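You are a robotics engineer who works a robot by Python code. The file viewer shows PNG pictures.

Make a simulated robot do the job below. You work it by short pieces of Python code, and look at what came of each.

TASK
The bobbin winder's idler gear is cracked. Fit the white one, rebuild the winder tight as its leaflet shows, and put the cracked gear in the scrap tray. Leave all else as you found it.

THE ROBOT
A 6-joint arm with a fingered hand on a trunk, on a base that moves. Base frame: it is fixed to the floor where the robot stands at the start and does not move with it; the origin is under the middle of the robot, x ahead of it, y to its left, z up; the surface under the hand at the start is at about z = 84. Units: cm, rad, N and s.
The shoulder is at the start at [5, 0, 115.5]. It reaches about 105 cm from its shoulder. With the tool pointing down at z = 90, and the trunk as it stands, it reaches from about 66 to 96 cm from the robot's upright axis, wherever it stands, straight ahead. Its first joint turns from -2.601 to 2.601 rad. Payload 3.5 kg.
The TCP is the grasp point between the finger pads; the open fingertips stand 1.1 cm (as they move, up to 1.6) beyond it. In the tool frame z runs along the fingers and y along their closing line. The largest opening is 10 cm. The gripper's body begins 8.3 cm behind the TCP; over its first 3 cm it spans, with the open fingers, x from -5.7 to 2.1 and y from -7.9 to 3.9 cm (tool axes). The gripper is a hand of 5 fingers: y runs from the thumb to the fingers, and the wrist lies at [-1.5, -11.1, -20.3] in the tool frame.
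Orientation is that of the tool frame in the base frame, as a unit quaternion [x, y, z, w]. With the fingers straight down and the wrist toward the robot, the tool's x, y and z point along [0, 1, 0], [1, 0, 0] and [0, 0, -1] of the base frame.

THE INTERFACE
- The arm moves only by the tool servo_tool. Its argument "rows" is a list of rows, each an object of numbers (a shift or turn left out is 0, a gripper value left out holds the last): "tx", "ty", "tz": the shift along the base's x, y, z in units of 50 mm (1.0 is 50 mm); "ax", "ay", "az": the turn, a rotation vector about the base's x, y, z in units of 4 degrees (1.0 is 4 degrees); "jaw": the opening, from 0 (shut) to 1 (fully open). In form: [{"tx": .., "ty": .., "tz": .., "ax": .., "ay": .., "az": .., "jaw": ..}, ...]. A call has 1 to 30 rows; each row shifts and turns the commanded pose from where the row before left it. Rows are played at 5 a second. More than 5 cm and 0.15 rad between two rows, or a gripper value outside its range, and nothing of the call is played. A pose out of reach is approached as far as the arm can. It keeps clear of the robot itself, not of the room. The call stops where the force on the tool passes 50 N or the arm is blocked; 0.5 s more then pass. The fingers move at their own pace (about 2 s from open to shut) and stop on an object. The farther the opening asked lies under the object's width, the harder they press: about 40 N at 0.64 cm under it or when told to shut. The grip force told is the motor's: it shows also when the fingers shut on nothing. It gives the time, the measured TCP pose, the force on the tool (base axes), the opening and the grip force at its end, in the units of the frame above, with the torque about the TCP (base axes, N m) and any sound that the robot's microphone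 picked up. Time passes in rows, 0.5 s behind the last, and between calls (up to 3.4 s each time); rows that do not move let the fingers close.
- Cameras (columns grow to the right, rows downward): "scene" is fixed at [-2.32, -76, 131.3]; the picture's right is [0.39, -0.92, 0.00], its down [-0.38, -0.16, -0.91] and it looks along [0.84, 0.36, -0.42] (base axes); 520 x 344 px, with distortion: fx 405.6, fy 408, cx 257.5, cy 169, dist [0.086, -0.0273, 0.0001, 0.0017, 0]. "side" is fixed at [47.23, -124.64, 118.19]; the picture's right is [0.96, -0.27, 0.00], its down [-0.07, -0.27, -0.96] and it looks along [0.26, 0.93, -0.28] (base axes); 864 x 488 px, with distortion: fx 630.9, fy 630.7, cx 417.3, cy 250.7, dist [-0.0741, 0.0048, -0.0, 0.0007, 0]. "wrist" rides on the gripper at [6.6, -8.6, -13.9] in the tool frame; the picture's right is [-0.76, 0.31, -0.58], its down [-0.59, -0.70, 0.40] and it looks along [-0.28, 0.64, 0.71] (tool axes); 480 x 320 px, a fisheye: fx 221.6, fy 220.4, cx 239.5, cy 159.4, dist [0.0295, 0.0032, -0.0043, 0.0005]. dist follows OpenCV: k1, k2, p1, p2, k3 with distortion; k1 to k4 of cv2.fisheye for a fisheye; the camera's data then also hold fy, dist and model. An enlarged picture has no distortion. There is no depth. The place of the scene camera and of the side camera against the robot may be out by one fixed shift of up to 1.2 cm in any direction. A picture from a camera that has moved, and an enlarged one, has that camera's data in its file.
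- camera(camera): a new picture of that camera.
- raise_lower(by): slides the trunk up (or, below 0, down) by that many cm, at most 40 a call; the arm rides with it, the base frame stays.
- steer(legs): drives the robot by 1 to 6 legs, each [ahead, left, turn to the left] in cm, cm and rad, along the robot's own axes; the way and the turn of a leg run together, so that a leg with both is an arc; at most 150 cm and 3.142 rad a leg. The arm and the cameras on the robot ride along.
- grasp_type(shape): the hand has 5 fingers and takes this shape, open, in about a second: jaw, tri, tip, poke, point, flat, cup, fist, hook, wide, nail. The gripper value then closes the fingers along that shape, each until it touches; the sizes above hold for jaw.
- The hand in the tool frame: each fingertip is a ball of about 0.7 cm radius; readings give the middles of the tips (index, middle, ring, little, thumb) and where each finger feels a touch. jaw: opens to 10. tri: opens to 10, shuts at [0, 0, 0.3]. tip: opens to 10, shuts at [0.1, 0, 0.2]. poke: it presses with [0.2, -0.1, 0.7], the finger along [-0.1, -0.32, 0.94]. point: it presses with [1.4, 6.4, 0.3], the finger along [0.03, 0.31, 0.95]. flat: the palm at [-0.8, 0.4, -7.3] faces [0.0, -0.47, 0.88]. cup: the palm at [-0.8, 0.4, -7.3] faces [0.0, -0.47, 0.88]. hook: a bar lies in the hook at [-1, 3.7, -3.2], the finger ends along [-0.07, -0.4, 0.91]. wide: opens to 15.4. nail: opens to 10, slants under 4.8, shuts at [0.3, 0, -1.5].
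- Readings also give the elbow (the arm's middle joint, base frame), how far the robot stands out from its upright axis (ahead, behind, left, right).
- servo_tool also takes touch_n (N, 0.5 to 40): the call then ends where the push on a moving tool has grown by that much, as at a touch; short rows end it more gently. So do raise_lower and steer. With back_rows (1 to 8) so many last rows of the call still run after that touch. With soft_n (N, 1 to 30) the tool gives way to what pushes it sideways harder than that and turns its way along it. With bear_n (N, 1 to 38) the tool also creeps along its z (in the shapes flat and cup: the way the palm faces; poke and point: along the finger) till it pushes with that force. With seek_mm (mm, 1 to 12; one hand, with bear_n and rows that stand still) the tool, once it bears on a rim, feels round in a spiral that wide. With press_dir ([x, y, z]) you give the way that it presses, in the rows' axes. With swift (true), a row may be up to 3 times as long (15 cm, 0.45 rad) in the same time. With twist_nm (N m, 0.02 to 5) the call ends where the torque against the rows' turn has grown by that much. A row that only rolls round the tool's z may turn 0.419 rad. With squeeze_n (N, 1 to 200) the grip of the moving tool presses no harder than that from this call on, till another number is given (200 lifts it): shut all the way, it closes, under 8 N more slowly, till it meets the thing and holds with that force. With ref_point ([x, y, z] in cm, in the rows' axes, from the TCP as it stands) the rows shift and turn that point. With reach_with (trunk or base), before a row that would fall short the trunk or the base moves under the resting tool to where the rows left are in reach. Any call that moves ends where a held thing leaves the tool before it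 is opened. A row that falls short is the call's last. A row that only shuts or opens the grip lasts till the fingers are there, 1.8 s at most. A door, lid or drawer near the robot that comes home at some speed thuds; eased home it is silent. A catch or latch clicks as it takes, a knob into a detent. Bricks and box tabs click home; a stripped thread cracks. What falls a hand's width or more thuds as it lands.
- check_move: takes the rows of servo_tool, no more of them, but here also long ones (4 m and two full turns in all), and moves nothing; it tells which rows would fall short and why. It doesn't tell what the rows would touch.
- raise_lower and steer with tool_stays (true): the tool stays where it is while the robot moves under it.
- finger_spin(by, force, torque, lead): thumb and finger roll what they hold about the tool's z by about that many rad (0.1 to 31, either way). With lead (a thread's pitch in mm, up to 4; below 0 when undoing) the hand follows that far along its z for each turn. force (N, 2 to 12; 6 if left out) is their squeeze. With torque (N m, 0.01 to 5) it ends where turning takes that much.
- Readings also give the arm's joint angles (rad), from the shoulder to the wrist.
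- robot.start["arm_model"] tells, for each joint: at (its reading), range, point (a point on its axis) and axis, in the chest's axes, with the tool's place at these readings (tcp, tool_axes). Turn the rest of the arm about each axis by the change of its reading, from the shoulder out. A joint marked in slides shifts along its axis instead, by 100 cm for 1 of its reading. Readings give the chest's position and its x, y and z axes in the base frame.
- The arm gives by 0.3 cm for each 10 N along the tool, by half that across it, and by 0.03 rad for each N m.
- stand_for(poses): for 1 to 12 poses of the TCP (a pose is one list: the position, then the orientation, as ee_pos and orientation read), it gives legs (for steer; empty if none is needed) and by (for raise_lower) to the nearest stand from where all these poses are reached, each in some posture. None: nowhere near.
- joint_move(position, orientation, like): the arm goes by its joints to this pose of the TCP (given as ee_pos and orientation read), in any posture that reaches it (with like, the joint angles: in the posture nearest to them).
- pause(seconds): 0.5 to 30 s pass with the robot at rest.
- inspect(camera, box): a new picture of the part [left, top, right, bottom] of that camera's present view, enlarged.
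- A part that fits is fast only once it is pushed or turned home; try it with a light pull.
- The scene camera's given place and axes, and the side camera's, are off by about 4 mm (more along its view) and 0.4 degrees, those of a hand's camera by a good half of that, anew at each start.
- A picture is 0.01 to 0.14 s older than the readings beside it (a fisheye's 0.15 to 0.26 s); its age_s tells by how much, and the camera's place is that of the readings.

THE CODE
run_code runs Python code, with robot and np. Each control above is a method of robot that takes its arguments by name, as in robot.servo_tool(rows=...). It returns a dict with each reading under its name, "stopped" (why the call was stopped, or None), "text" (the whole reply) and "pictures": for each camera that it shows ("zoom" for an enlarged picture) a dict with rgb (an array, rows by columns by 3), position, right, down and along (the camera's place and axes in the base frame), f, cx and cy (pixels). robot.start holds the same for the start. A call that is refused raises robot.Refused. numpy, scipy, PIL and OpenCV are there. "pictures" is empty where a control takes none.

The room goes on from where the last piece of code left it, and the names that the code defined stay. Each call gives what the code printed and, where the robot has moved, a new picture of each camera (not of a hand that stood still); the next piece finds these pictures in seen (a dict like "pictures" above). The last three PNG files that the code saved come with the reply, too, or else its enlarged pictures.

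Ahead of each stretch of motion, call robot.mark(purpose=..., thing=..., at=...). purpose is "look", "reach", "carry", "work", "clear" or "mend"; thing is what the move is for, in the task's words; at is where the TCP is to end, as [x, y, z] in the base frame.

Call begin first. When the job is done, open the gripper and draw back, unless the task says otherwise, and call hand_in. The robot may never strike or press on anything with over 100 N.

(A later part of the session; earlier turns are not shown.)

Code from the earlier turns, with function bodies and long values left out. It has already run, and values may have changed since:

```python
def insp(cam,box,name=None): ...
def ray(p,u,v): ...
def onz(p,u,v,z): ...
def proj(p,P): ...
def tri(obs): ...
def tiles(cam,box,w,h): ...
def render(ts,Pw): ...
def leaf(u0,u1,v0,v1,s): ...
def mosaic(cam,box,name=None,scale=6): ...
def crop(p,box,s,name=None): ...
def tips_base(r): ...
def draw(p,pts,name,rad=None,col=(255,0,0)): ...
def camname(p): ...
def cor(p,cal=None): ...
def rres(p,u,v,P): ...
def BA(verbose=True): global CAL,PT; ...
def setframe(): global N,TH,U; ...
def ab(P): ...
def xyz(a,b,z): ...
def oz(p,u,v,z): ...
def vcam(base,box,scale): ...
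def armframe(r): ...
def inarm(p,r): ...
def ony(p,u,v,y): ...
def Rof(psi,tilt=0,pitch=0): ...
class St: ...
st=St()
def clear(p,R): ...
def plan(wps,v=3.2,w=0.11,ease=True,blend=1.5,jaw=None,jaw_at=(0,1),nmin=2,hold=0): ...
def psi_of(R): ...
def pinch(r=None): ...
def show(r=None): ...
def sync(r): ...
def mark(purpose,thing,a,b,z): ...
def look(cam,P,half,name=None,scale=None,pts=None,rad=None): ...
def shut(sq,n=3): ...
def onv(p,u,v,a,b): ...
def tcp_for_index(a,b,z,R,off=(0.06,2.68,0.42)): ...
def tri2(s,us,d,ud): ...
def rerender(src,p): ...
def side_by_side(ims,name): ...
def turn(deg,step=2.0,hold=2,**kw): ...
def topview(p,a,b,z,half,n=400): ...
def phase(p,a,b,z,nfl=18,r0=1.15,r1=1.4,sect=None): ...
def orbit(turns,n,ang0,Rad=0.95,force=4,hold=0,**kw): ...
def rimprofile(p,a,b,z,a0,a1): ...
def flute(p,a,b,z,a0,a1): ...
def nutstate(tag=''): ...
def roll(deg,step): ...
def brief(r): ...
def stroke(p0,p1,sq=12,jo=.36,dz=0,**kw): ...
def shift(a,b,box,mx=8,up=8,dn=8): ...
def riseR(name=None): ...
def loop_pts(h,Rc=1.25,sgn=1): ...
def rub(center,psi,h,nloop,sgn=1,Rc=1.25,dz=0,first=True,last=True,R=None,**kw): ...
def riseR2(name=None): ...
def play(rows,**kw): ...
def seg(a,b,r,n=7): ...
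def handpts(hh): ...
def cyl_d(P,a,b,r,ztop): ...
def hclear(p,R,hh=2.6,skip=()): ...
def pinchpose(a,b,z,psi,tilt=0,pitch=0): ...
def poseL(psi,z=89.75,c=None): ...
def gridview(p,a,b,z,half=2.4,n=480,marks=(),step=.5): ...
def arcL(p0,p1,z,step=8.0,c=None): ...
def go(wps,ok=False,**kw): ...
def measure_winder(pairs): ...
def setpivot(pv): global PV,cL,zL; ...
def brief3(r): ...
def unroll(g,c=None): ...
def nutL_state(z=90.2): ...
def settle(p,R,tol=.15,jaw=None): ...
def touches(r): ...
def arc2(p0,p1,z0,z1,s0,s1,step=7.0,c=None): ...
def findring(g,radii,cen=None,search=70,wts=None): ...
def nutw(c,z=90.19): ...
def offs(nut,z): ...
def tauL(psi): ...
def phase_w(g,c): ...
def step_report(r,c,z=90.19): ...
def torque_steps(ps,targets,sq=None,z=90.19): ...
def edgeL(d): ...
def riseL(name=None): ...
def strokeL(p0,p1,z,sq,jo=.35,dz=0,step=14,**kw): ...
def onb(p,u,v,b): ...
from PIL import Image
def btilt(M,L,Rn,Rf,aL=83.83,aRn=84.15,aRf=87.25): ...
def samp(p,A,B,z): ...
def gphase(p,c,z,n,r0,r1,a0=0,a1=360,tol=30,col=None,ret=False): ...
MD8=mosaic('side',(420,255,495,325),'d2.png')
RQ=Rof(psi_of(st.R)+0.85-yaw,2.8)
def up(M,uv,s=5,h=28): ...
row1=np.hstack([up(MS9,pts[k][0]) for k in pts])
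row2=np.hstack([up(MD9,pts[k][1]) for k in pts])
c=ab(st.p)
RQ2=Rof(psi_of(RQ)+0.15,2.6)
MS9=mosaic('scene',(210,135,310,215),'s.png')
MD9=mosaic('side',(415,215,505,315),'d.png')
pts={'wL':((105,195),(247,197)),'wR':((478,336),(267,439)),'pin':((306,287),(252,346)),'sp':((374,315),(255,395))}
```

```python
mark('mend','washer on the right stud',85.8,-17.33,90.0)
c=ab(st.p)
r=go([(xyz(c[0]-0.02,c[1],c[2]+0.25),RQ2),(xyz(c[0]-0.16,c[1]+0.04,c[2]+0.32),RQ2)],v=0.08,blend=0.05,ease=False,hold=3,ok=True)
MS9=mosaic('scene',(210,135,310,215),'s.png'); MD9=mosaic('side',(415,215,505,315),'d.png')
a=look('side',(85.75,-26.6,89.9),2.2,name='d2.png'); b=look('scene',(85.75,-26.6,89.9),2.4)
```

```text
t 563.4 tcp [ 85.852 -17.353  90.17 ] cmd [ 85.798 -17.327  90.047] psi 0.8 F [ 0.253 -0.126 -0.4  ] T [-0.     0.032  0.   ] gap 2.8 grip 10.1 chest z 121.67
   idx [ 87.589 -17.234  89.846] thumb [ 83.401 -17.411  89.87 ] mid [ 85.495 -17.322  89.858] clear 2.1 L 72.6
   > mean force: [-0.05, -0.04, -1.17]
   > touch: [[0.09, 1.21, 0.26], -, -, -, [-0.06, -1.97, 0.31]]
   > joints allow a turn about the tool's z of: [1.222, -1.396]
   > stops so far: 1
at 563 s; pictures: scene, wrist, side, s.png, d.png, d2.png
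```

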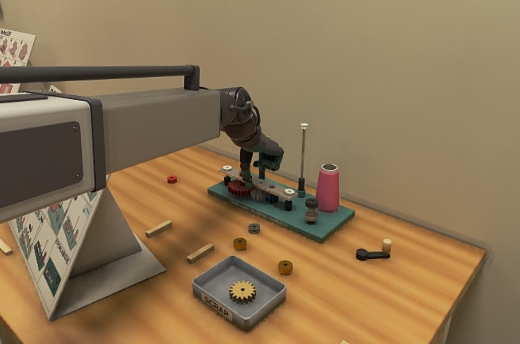

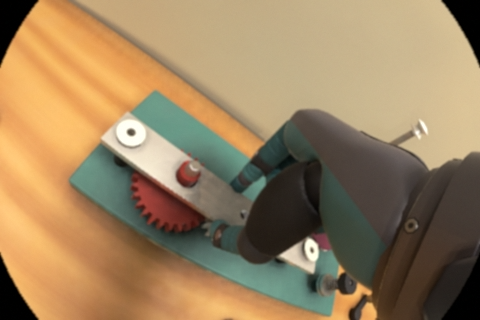

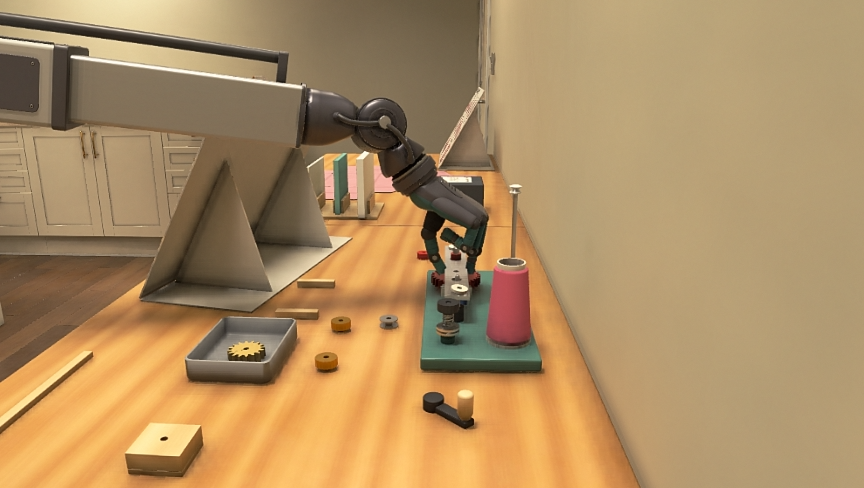

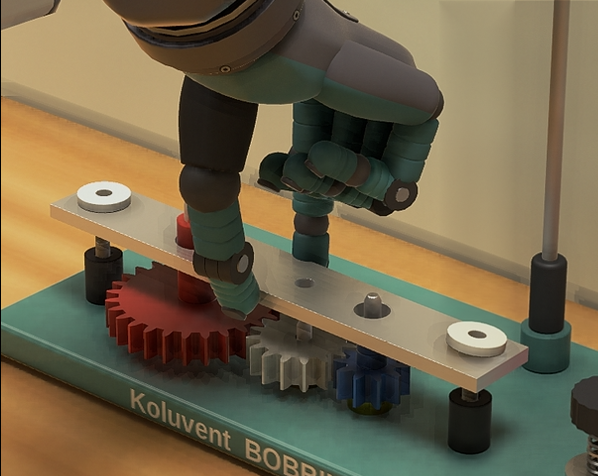

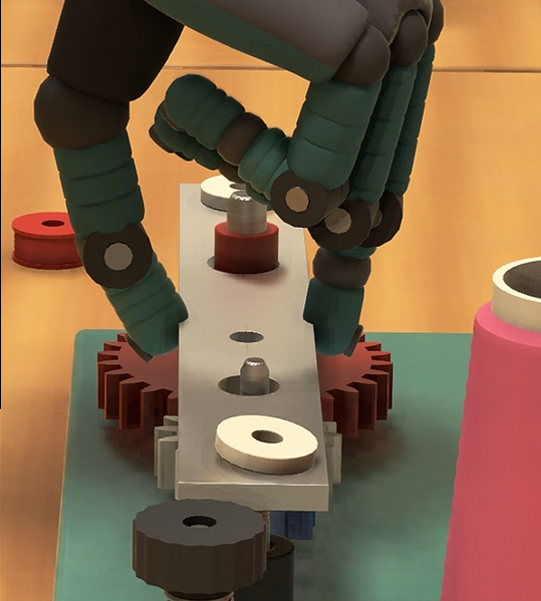

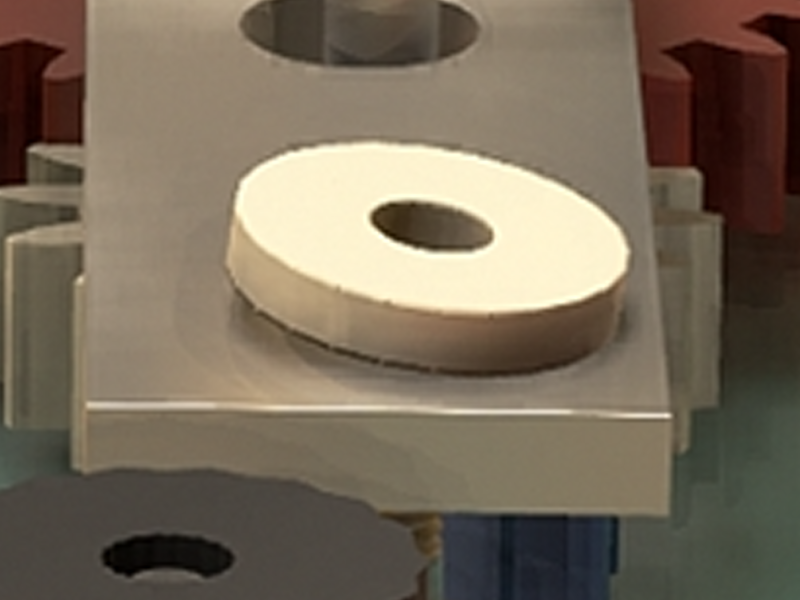

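```python
print('wR',tri2(MS9,(476,334),MD9,(265,437)),'pin',tri2(MS9,(304,283),MD9,(246,337)),'Rn',tri2(MS9,(477,379),MD9,(179,483)),'Rf',tri2(MS9,(528,348),MD9,(328,485)))
c=ab(st.p)
r=go([(xyz(c[0]+0.17,c[1]-0.04,c[2]-0.03),RQ2)],v=0.06,ease=False,hold=2,ok=True)
c=ab(st.p)
r=go([(xyz(c[0],c[1],c[2]+0.45),RQ2)],v=0.1,ease=False,hold=2,ok=True)
MS9=mosaic('scene',(210,135,310,215),'s.png'); MD9=mosaic('side',(415,215,505,315),'d.png')
a=look('side',(85.75,-26.6,90.2),2.2,name='d2.png')
```

```text
wR (array([ 85.842, -26.644,  90.398]), [0.02, 0.02]) pin (array([ 85.467, -18.72 ,  90.047]), [0.0, 0.0]) Rn (array([ 84.013, -28.094,  89.83 ]), [0.0, 0.0]) Rf (array([ 87.161, -28.037,  89.813]), [0.01, 0.01])
t 564.5 tcp [ 85.9   -17.527  90.24 ] cmd [ 85.972 -17.374  89.997] psi 0.8 F [-0.569 -0.191 -0.1  ] T [ 0.003 -0.009  0.01 ] gap 2.8 grip 9.9 chest z 121.67
   idx [ 87.637 -17.408  89.916] thumb [ 83.449 -17.584  89.94 ] mid [ 85.543 -17.496  89.928] clear 2.3 L 72.6
   > mean force: [-0.08, -0.15, -0.94]
   > touch: [[0.02, 1.21, 0.3], -, -, -, [-0.05, -2.0, 0.29]]
   > joints allow a turn about the tool's z of: [1.047, -1.396]
   > stops so far: 1
t 566.0 tcp [ 86.023 -17.454  90.55 ] cmd [ 85.972 -17.374  90.447] psi 0.8 F [ 0.918 -0.219 -1.   ] T [ 0.016 -0.016  0.01 ] gap 2.8 grip 10.3 chest z 121.67
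   idx [ 87.76  -17.335  90.226] thumb [ 83.572 -17.511  90.25 ] mid [ 85.666 -17.423  90.238] clear 2.2 L 72.7
   > mean force: [0.43, -0.36, -0.83]
   > touch: [[0.1, 1.27, 0.26], -, -, -, [0.07, -1.94, 0.33]]
   > joints allow a turn about the tool's z of: [1.047, -1.396]
   > stops so far: 1
at 566 s; pictures: scene, wrist, side, s.png, d.png, d2.png
```

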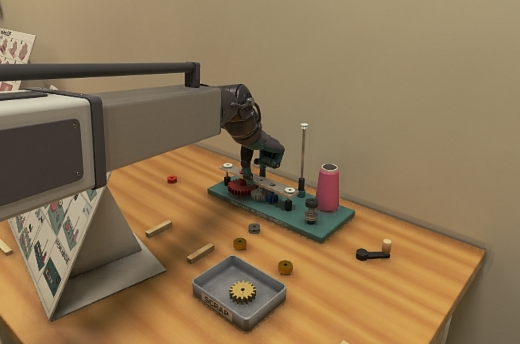

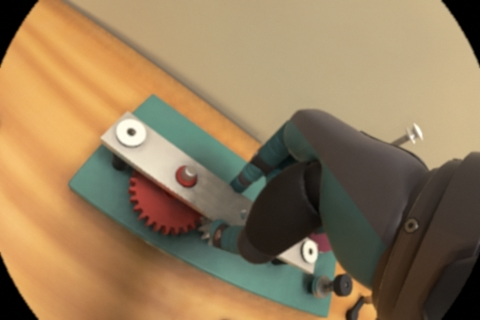

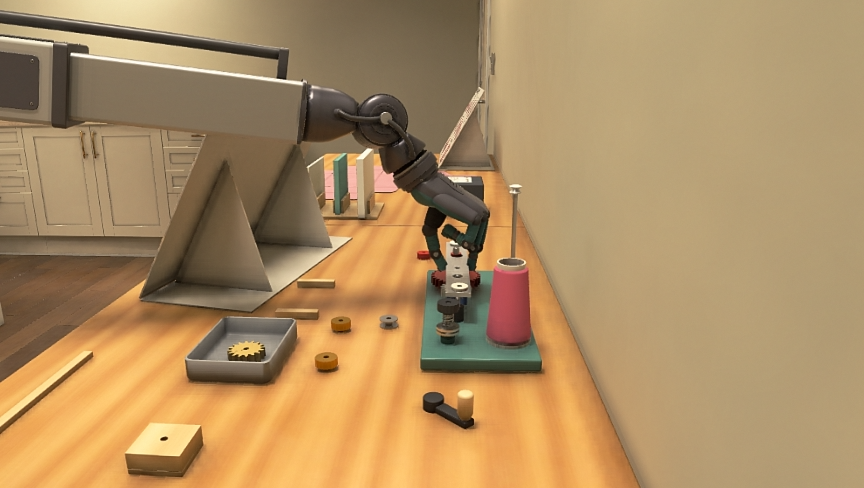

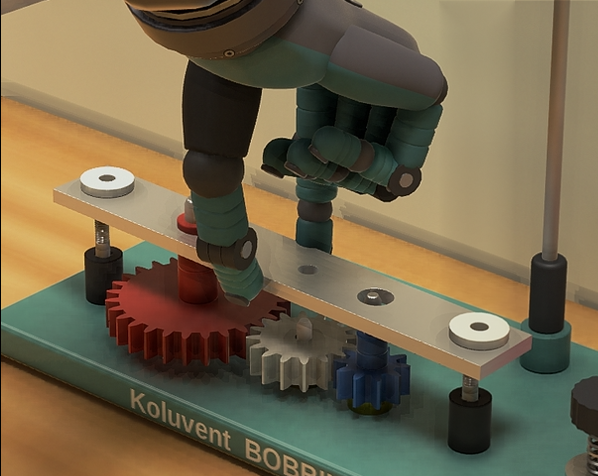

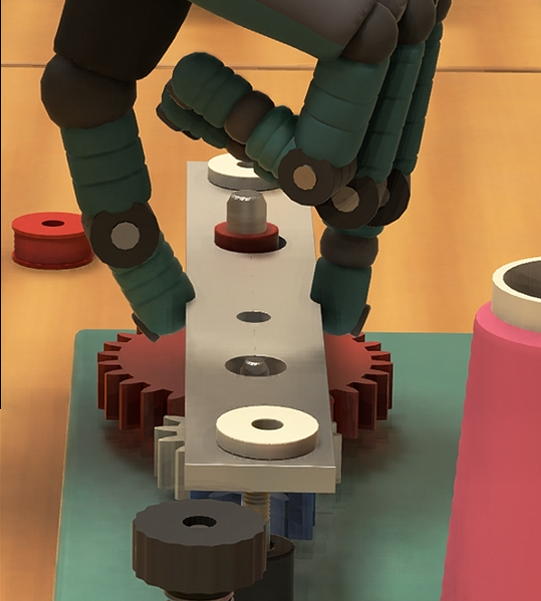

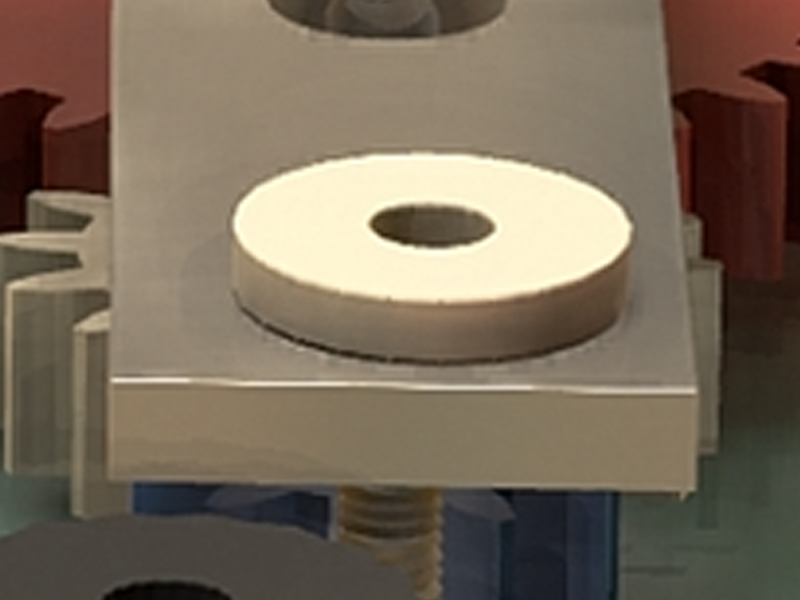

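```python
print('wR',tri2(MS9,(479,326),MD9,(267,424)),'wL',tri2(MS9,(106,177),MD9,(249,165)),'pin',tri2(MS9,(308,270),MD9,(253,317)))
c=ab(st.p)
r=go([(xyz(c[0]-0.2,c[1]+0.09,c[2]),RQ2)],v=0.07,ease=False,hold=3,ok=True)
MS9=mosaic('scene',(210,135,310,215),'s.png'); MD9=mosaic('side',(415,215,505,315),'d.png')
a=look('side',(85.75,-26.6,90.0),2.2); b=look('scene',(85.75,-26.6,90.0),2.2); bl=look('scene',(85.4,-7.9,90.0),2.2)
side_by_side([np.asarray(q['rgb'])[50:600,150:650] for q in (a,b,bl)],'t.png')
```

```text
wR (array([ 85.88 , -26.738,  90.734]), [0.02, 0.02]) wL (array([85.577, -7.983, 91.298]), [0.01, 0.01]) pin (array([ 85.621, -18.787,  90.565]), [0.01, 0.01])
t 567.5 tcp [ 85.801 -17.233  90.57 ] cmd [ 85.782 -17.28   90.447] psi 0.8 F [ 2.054  0.796 -0.2  ] T [ 0.029 -0.022 -0.01 ] gap 2.75 grip 9.8 chest z 121.67
   idx [ 87.458 -17.152  90.175] thumb [ 83.35  -17.291  90.27 ] mid [ 85.404 -17.221  90.222] clear 2.0 L 72.6
   > mean force: [1.32, -0.65, -0.76]
   > touch: [[-0.02, 1.29, 0.34], -, -, -, [-0.03, -1.87, 0.3]]
   > joints allow a turn about the tool's z of: [1.222, -1.396]
   > stops so far: 1
at 568 s; pictures: scene, wrist, side, s.png, d.png, t.png
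```

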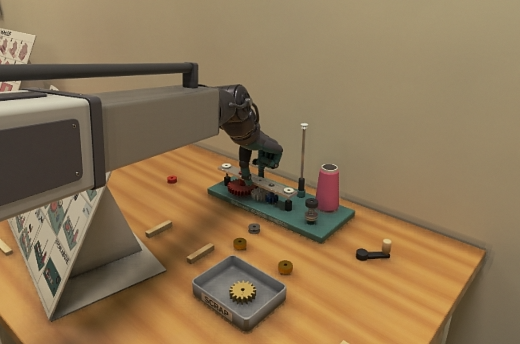

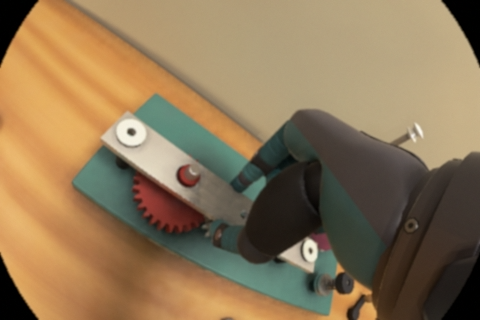

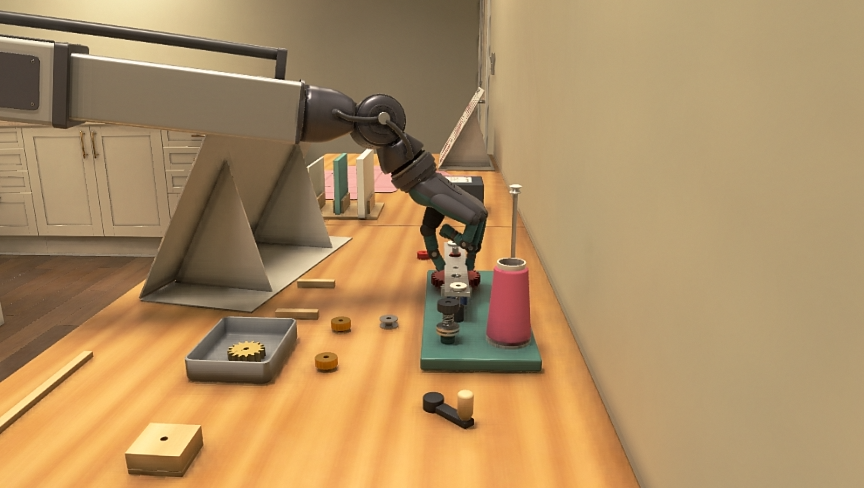

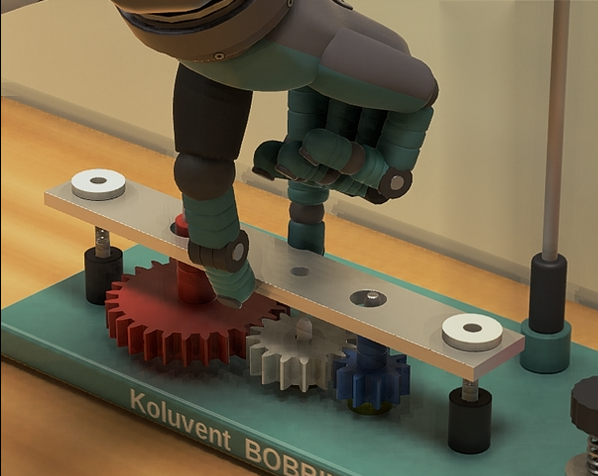

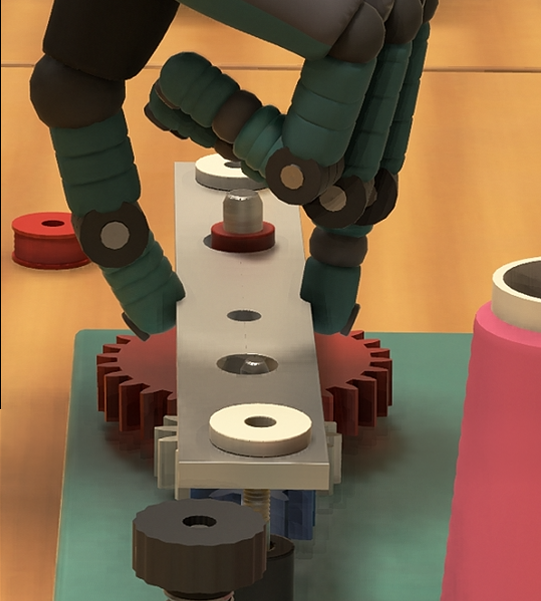

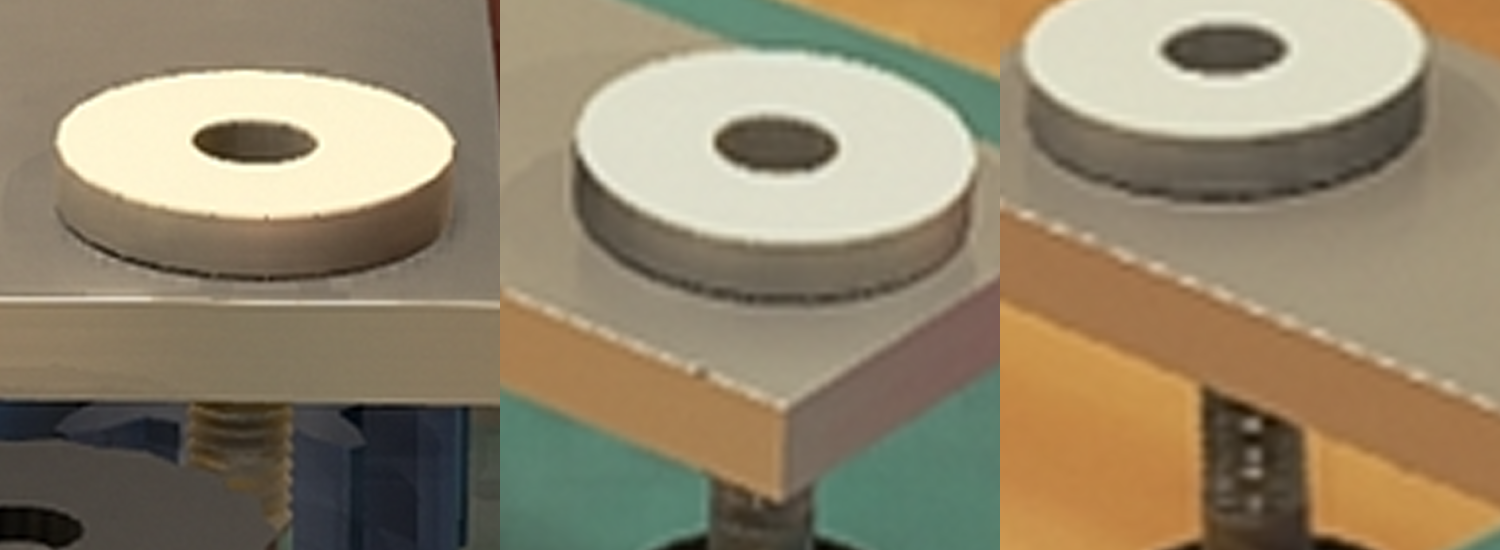

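```python
print('wR',tri2(MS9,(472,327),MD9,(260,422)),'wL',tri2(MS9,(98,180),MD9,(237,165)),'pin',tri2(MS9,(300,272),MD9,(244,315)))
c=ab(st.p); RQ3=Rof(psi_of(RQ2)-0.35,2.6)
r=go([(xyz(c[0]+0.05,c[1]-0.03,c[2]-0.1),RQ3),(xyz(c[0]+0.05,c[1]-0.03,c[2]-0.7),RQ3)],v=0.1,blend=0.05,ease=False,hold=3,servo=dict(touch_n=2.5),ok=True)
MS9=mosaic('scene',(210,135,310,215),'s.png'); MD9=mosaic('side',(415,215,505,315),'d.png')
a=look('side',(85.75,-26.6,89.8),2.2); b=look('scene',(85.75,-26.6,89.8),2.2); bl=look('scene',(85.4,-7.9,89.8),2.2)
side_by_side([np.asarray(q['rgb'])[50:600,150:650] for q in (a,b,bl)],'t.png')
```

```text
wR (array([ 85.728, -26.536,  90.696]), [0.01, 0.01]) wL (array([85.261, -7.839, 91.242]), [0.0, 0.0]) pin (array([ 85.404, -18.572,  90.518]), [0.03, 0.03])
t 569.9 tcp [ 85.877 -17.429  89.94 ] cmd [ 85.845 -17.311  89.747] psi 0.3 F [ 0.22   0.601 -0.5  ] T [ 0.003  0.022 -0.01 ] gap 2.76 grip 10.5 chest z 121.67
   idx [ 87.637 -17.382  89.611] thumb [ 83.427 -17.469  89.629] mid [ 85.532 -17.426  89.62 ] clear 2.1 L 72.6
   > mean force: [-0.06, 0.17, -1.05]
   > touch: [[-0.07, 1.27, 0.33], -, -, -, [-0.04, -1.97, 0.28]]
   > joints allow a turn about the tool's z of: [1.047, -1.396]
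   > stops so far: 1
at 570 s; pictures: scene, wrist, side, s.png, d.png, t.png
```

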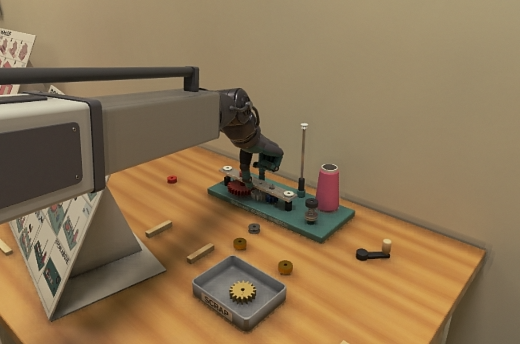

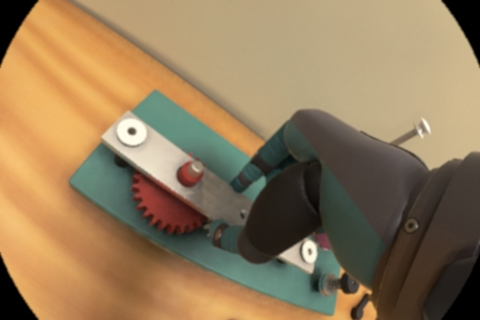

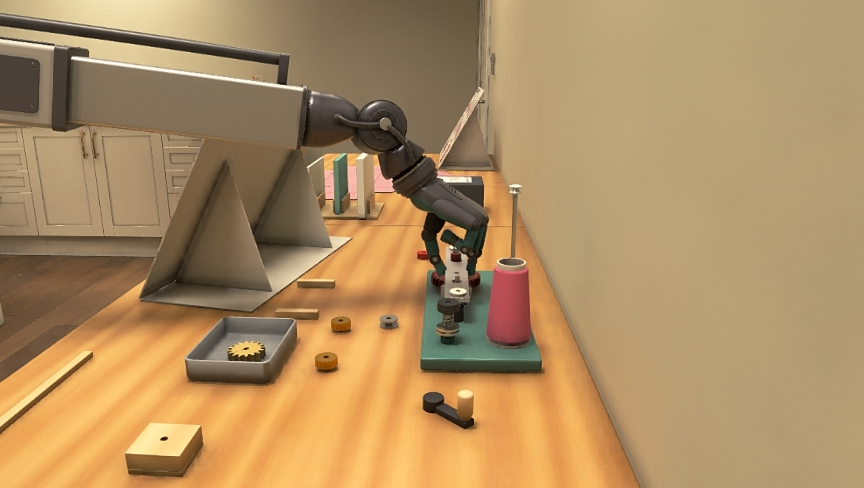

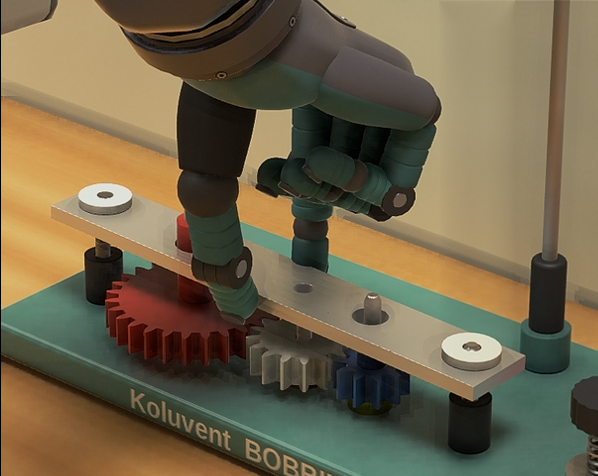

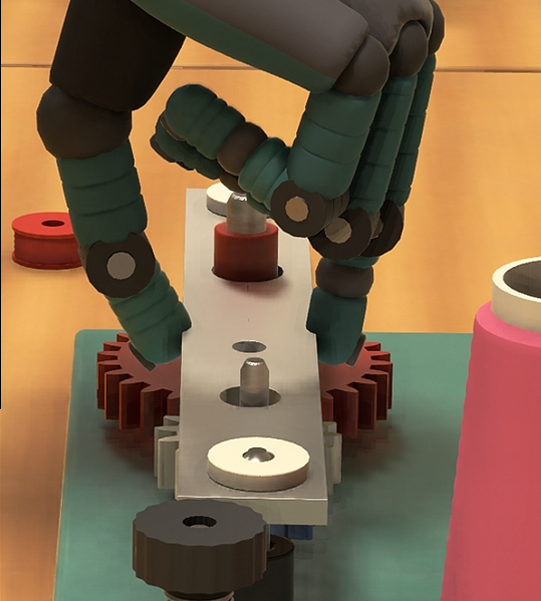

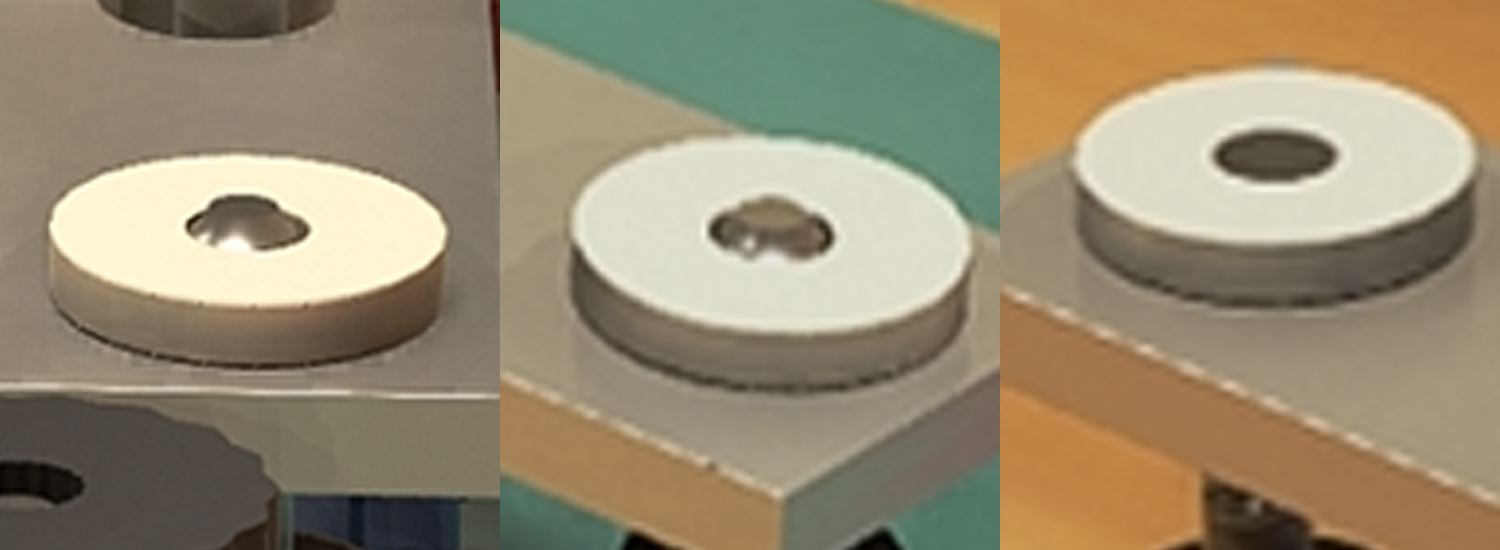

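```python
print('wL',tri2(MS9,(105,194),MD9,(249,194)),'pin',tri2(MS9,(303,288),MD9,(249,346)))
print('left stud px',[np.round(proj(cor(MD9) if False else MD9,xyz(85.39,-7.87,z))[:2],1) for z in (87.5,90.5)])
c=ab(st.p); RQ4=Rof(psi_of(RQ3)+0.25,2.6)
r=go([(xyz(c[0]-0.04,c[1]+0.02,c[2]),RQ4)],v=0.05,ease=False,hold=3,ok=True)
MS9=mosaic('scene',(210,135,310,215)); MD9=mosaic('side',(415,215,505,315))
al=look('side',(85.4,-7.9,89.3),2.6); bl=look('scene',(85.4,-7.9,89.3),2.6)
side_by_side([np.asarray(q['rgb'])[0:600,100:700] for q in (al,bl)],'t.png')
```

```text
wL (array([85.595, -7.87 , 90.488]), [0.03, 0.03]) pin (array([ 85.539, -18.608,  89.779]), [0.01, 0.01])
left stud px [array([244.2, 320.9]), array([246.2, 211.6])]
t 571.0 tcp [ 85.833 -17.296  89.78 ] cmd [ 85.782 -17.28   89.747] psi 0.3 F [-0.474 -0.159 -0.9  ] T [-0.006  0.019 -0.02 ] gap 2.76 grip 10.7 chest z 121.67
   idx [ 87.592 -17.25   89.451] thumb [ 83.383 -17.336  89.469] mid [ 85.488 -17.293  89.46 ] clear 2.0 L 72.6
   > mean force: [0.08, -0.04, -0.94]
   > touch: [[0.06, 1.33, 0.26], -, -, -, [0.01, -1.91, 0.27]]
   > joints allow a turn about the tool's z of: [1.047, -1.396]
   > stops so far: 1
at 571 s; pictures: scene, wrist, side, t.png
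```

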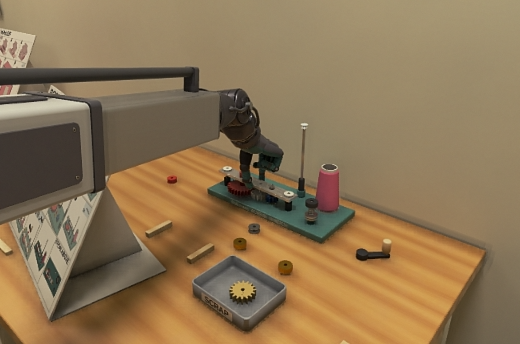

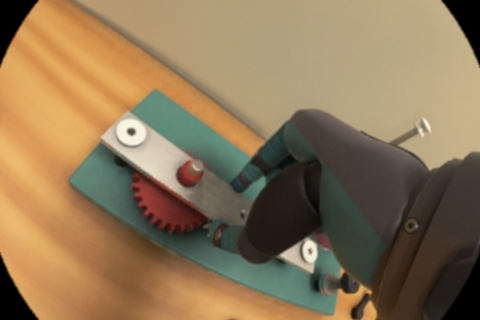

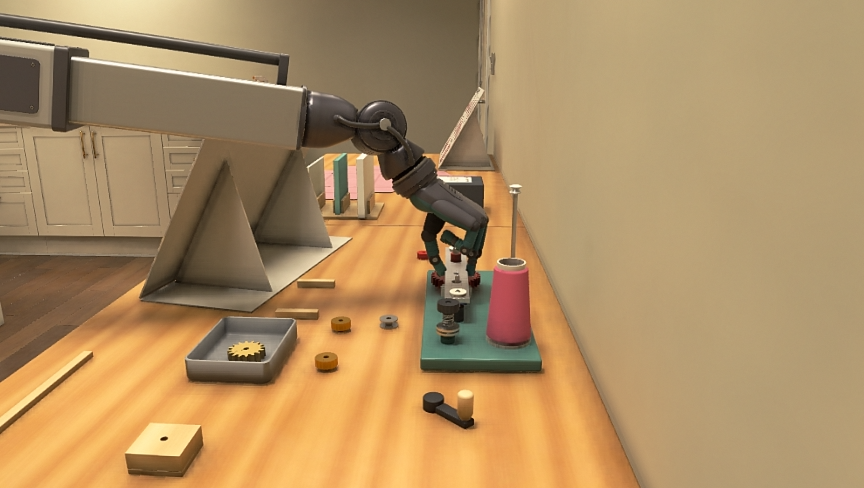

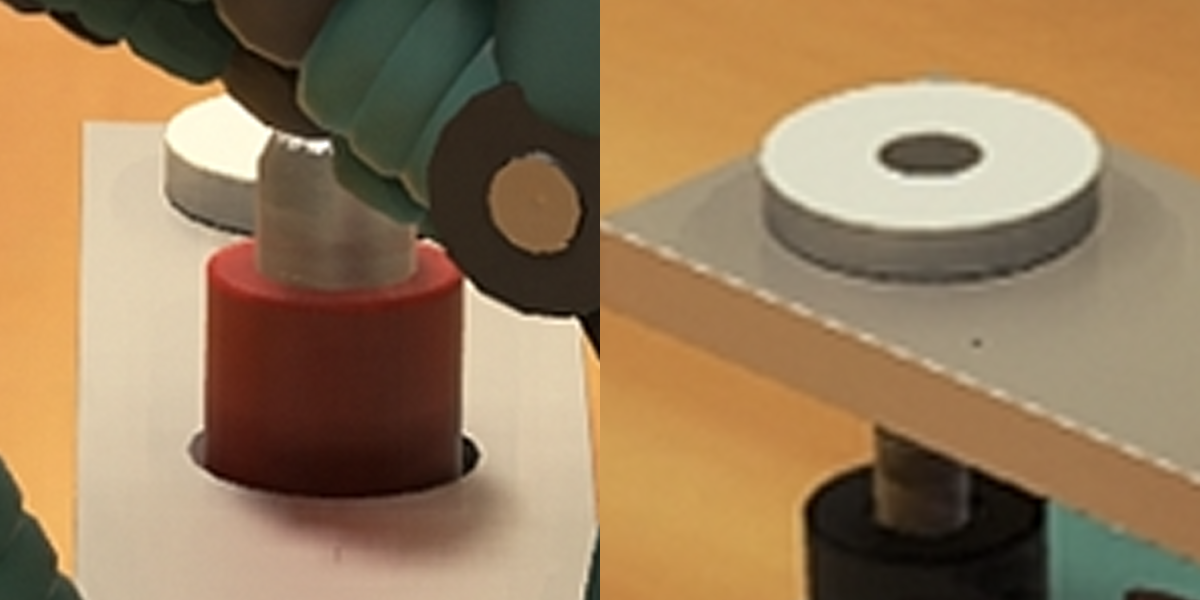

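```python
print('washer left edge',onb(al,263,150,-7.87),'bridge edge',onb(al,182,130,-6.5))
print('post L left edge',onb(MD8,183,55,-7.87), 'post R edges',onb(MD8,205,370,-26.58),onb(MD8,263,370,-26.58))
print('scene washer',oz(bl,431,153,90.45),'stud base',oz(bl,422,512,87.85))
Image.fromarray(up(MD8,(190,55),8,35)).save('t.png')
```

```text
washer left edge [84.388 -7.87  90.3  ] bridge edge [83.848 -6.5   90.036]
post L left edge [84.684 -7.87  87.663] post R edges [ 85.257 -26.58   86.341] [ 86.52  -26.58   86.369]
scene washer [85.467 -7.949 90.45 ] stud base [85.407 -7.807 87.85 ]
at 571 s; pictures: t.png
```

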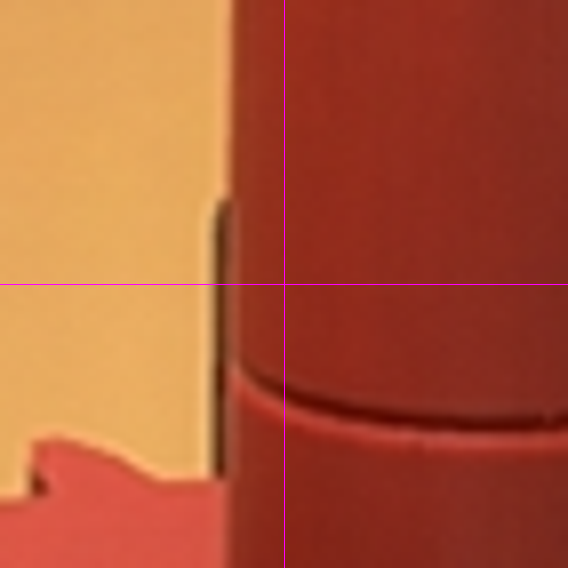

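```python
mark('carry','bridge',85.8,-17.3,88.3)
c=ab(st.p)
r=go([(xyz(c[0],c[1],c[2]-0.6),RQ4)],v=0.12,ease=False,hold=2,servo=dict(touch_n=2.5),ok=True)
MS9=mosaic('scene',(210,135,310,215),'s.png'); MD9=mosaic('side',(415,215,505,315),'d.png')
bl=look('scene',(85.4,-7.9,89.3),2.6,name='t.png')
```

```text
t 572.8 tcp [ 85.725 -17.321  89.18 ] cmd [ 85.782 -17.28   89.147] psi 0.3 F [ 0.503  1.013 -0.7  ] T [-0.     0.032  0.04 ] gap 2.75 grip 10.3 chest z 121.67
   idx [ 87.485 -17.275  88.851] thumb [ 83.275 -17.362  88.869] mid [ 85.38  -17.318  88.86 ] clear 2.0 L 72.6
   > mean force: [0.89, -0.16, -0.99]
   > touch: [[0.02, 1.26, 0.32], -, -, -, [0.03, -1.9, 0.36]]
   > joints allow a turn about the tool's z of: [1.047, -1.396]
   > stops so far: 1
at 573 s; pictures: scene, wrist, side, s.png, d.png, t.png
```

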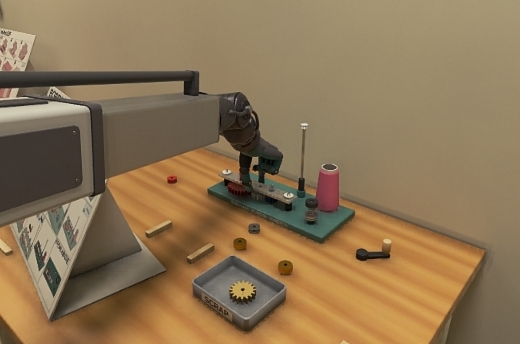

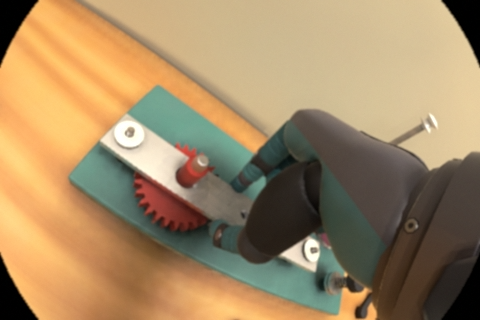

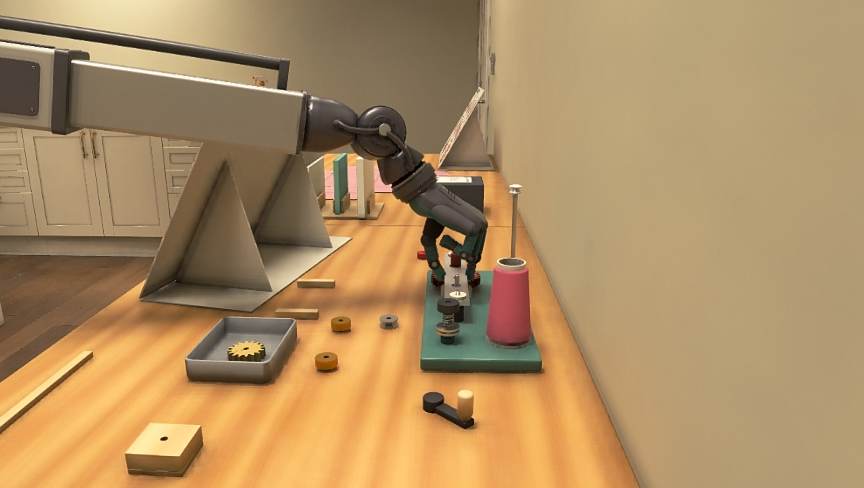

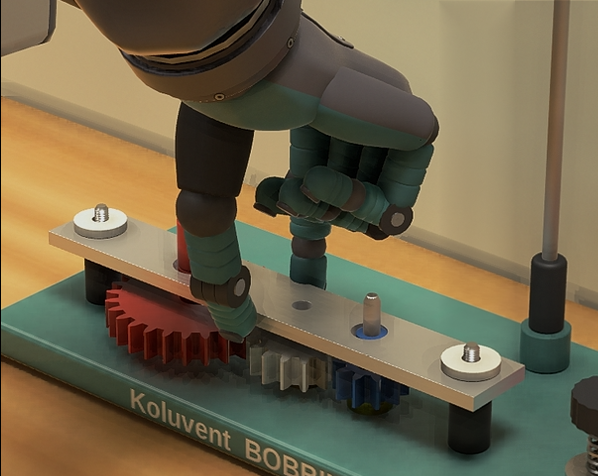

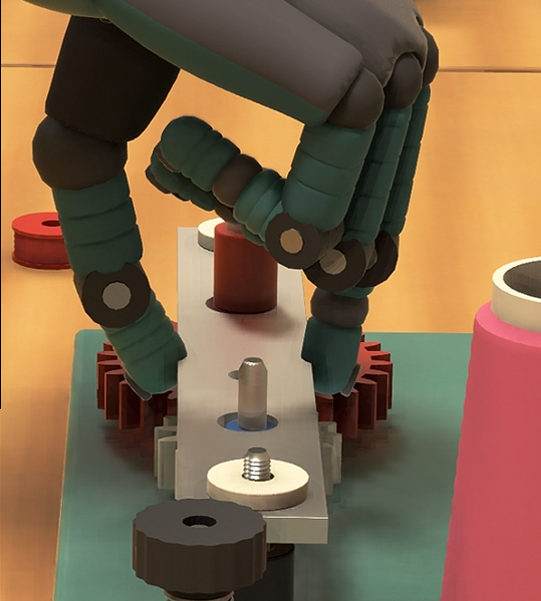

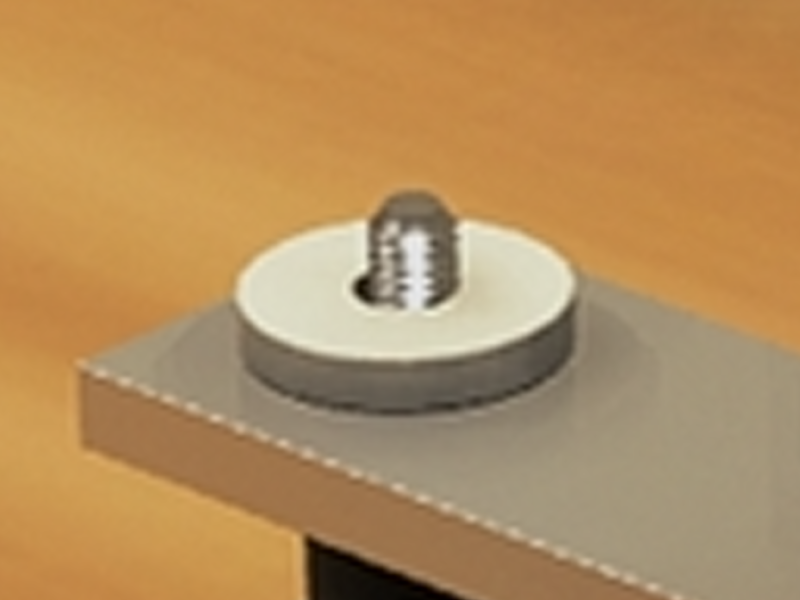

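```python
c=ab(st.p)
r=go([(xyz(c[0]+0.08,c[1],c[2]-0.12),RQ4),(xyz(c[0]+0.08,c[1],c[2]-1.1),RQ4)],v=0.14,blend=0.05,ease=False,hold=2,servo=dict(touch_n=3.0),ok=True)
r=robot.pause(seconds=0.5); st.r=r; print(r['text'][:200])
MS9=mosaic('scene',(210,150,310,220),'s.png'); MD9=mosaic('side',(415,235,505,335),'d.png')
```

```text
t 574.7 tcp [ 85.836 -17.337  88.94 ] cmd [ 85.874 -17.286  88.942] psi 0.4 F [ 0.001 -0.316 -1.4  ] T [ 0.009  0.003 -0.03 ] gap 2.76 grip 10.2 chest z 121.67
   idx [ 87.595 -17.291  88.606] thumb [ 83.385 -17.377  88.636] mid [ 85.49  -17.334  88.621] clear 2.0 L 72.8
   > touch: [[0.01, 1.26, 0.28], -, -, -, [0.03, -1.93, 0.39]]
   > joints allow a turn about the tool's z of: [1.047, -1.396]
   > stops so far: 1
   > stopped in row 7: the force on the tool changed by as much as was asked; the commanded pose now lies on the row's line, as far along as the tool got
time: 575.2
ee_pos: [75.95, -43.92, 88.96]
orientation: [0.81, 0.586, 0.018, -0.015]
force: [0.3, 0.1, -1.3]
mean force: [0.09, 0.03, -1.21]
wrist_torque: [-0.04, 0.0, -0.03]
finger_gap: 3.0
grip_forc
at 575 s; pictures: scene, wrist, side, s.png, d.png
```

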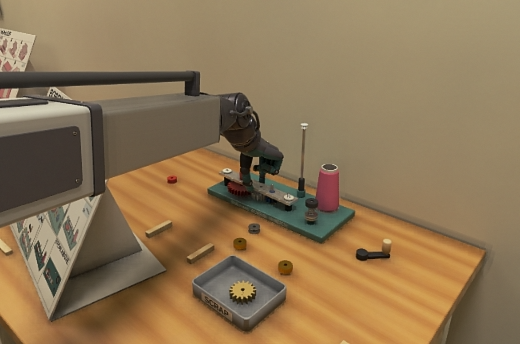

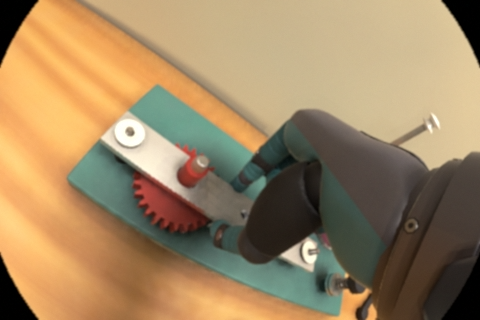

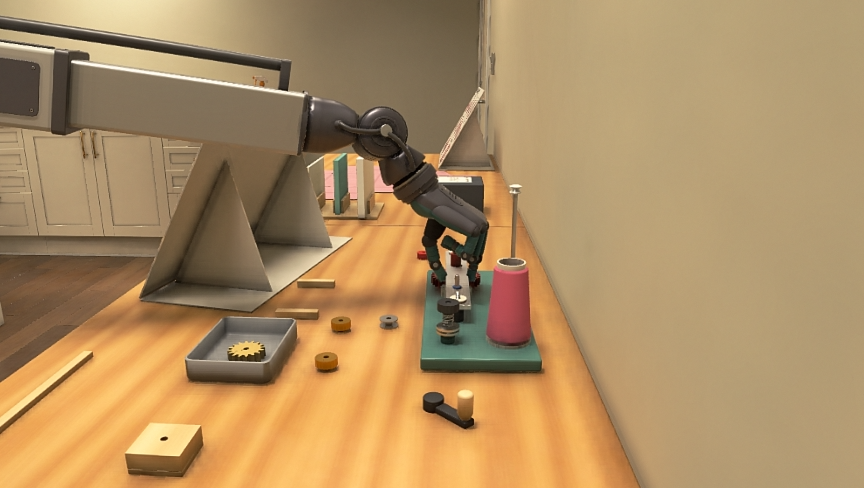

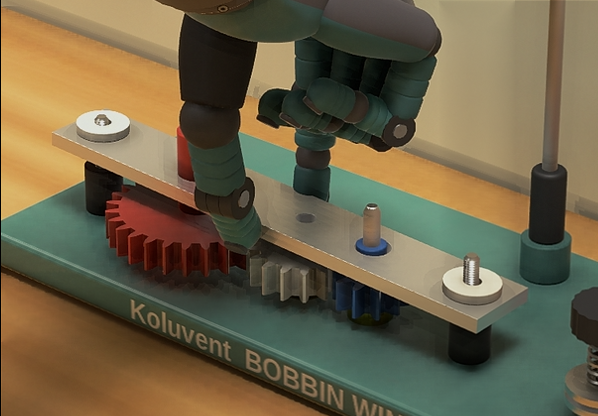

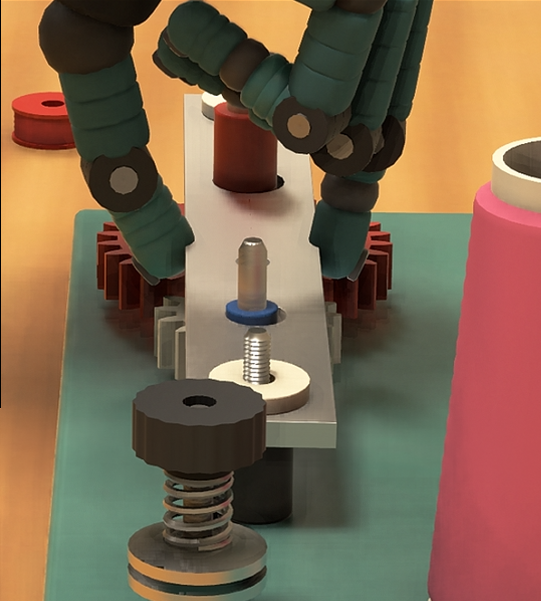

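```python
c=ab(st.p)
r=go([(xyz(c[0]-0.06,c[1],c[2]),RQ4)],v=0.05,ease=False,hold=1,ok=True)
a=look('side',(85.5,-13.1,88.9),2.6); b=look('scene',(85.5,-13.1,88.6),3.0)
r=go([(xyz(c[0]-0.06,c[1],c[2]-0.75),RQ4)],v=0.12,ease=False,hold=2,servo=dict(touch_n=3.0),ok=True)
r=robot.pause(seconds=0.5); st.r=r; print(r['text'][:200])
side_by_side([np.asarray(q['rgb'])[0:600,100:700] for q in (a,b)],'t.png')
MS9=mosaic('scene',(210,150,310,220),'s.png'); MD9=mosaic('side',(415,235,505,335),'d.png')
```

```text
t 576.1 tcp [ 85.678 -17.337  89.15 ] cmd [ 85.826 -17.302  88.942] psi 0.3 F [ 0.221 -0.031 -1.   ] T [-0.01   0.028  0.01 ] gap 3.0 grip 10.1 chest z 121.67
   idx [ 87.438 -17.291  88.821] thumb [ 83.338 -17.409  88.888] mid [ 85.388 -17.35   88.854] clear 2.0 L 72.6
   > mean force: [0.07, 0.05, -0.98]
   > touch: [[-0.03, 1.26, 0.26], -, -, -, [-0.11, -1.93, 0.3]]
   > joints allow a turn about the tool's z of: [1.047, -1.396]
   > stops so far: 1
t 578.0 tcp [ 85.902 -17.346  88.55 ] cmd [ 85.826 -17.302  88.552] psi 0.4 F [-0.127  0.379  0.   ] T [0.028 0.01  0.01 ] gap 3.02 grip 10.0 chest z 121.66
   idx [ 87.661 -17.3    88.216] thumb [ 83.472 -17.38   88.317] mid [ 85.566 -17.34   88.266] clear 2.1 L 72.9
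   > touch: [[0.06, 1.27, 0.28], -, -, -, [0.02, -1.96, 0.26]]
   > joints allow a turn about the tool's z of: [1.047, -1.396]
   > stops so far: 1
   > stopped in row 7: the force on the tool changed by as much as was asked; the commanded pose now lies on the row's line, as far along as the tool got
time: 578.5
ee_pos: [75.79, -43.84, 88.6]
orientation: [0.81, 0.586, 0.019, -0.014]
force: [0.0, -1.0, -1.9]
mean force: [0.15, 0.14, -1.48]
wrist_torque: [0.01, 0.01, -0.01]
finger_gap: 3.02
grip_for
at 579 s; pictures: scene, wrist, side, t.png, s.png, d.png
```

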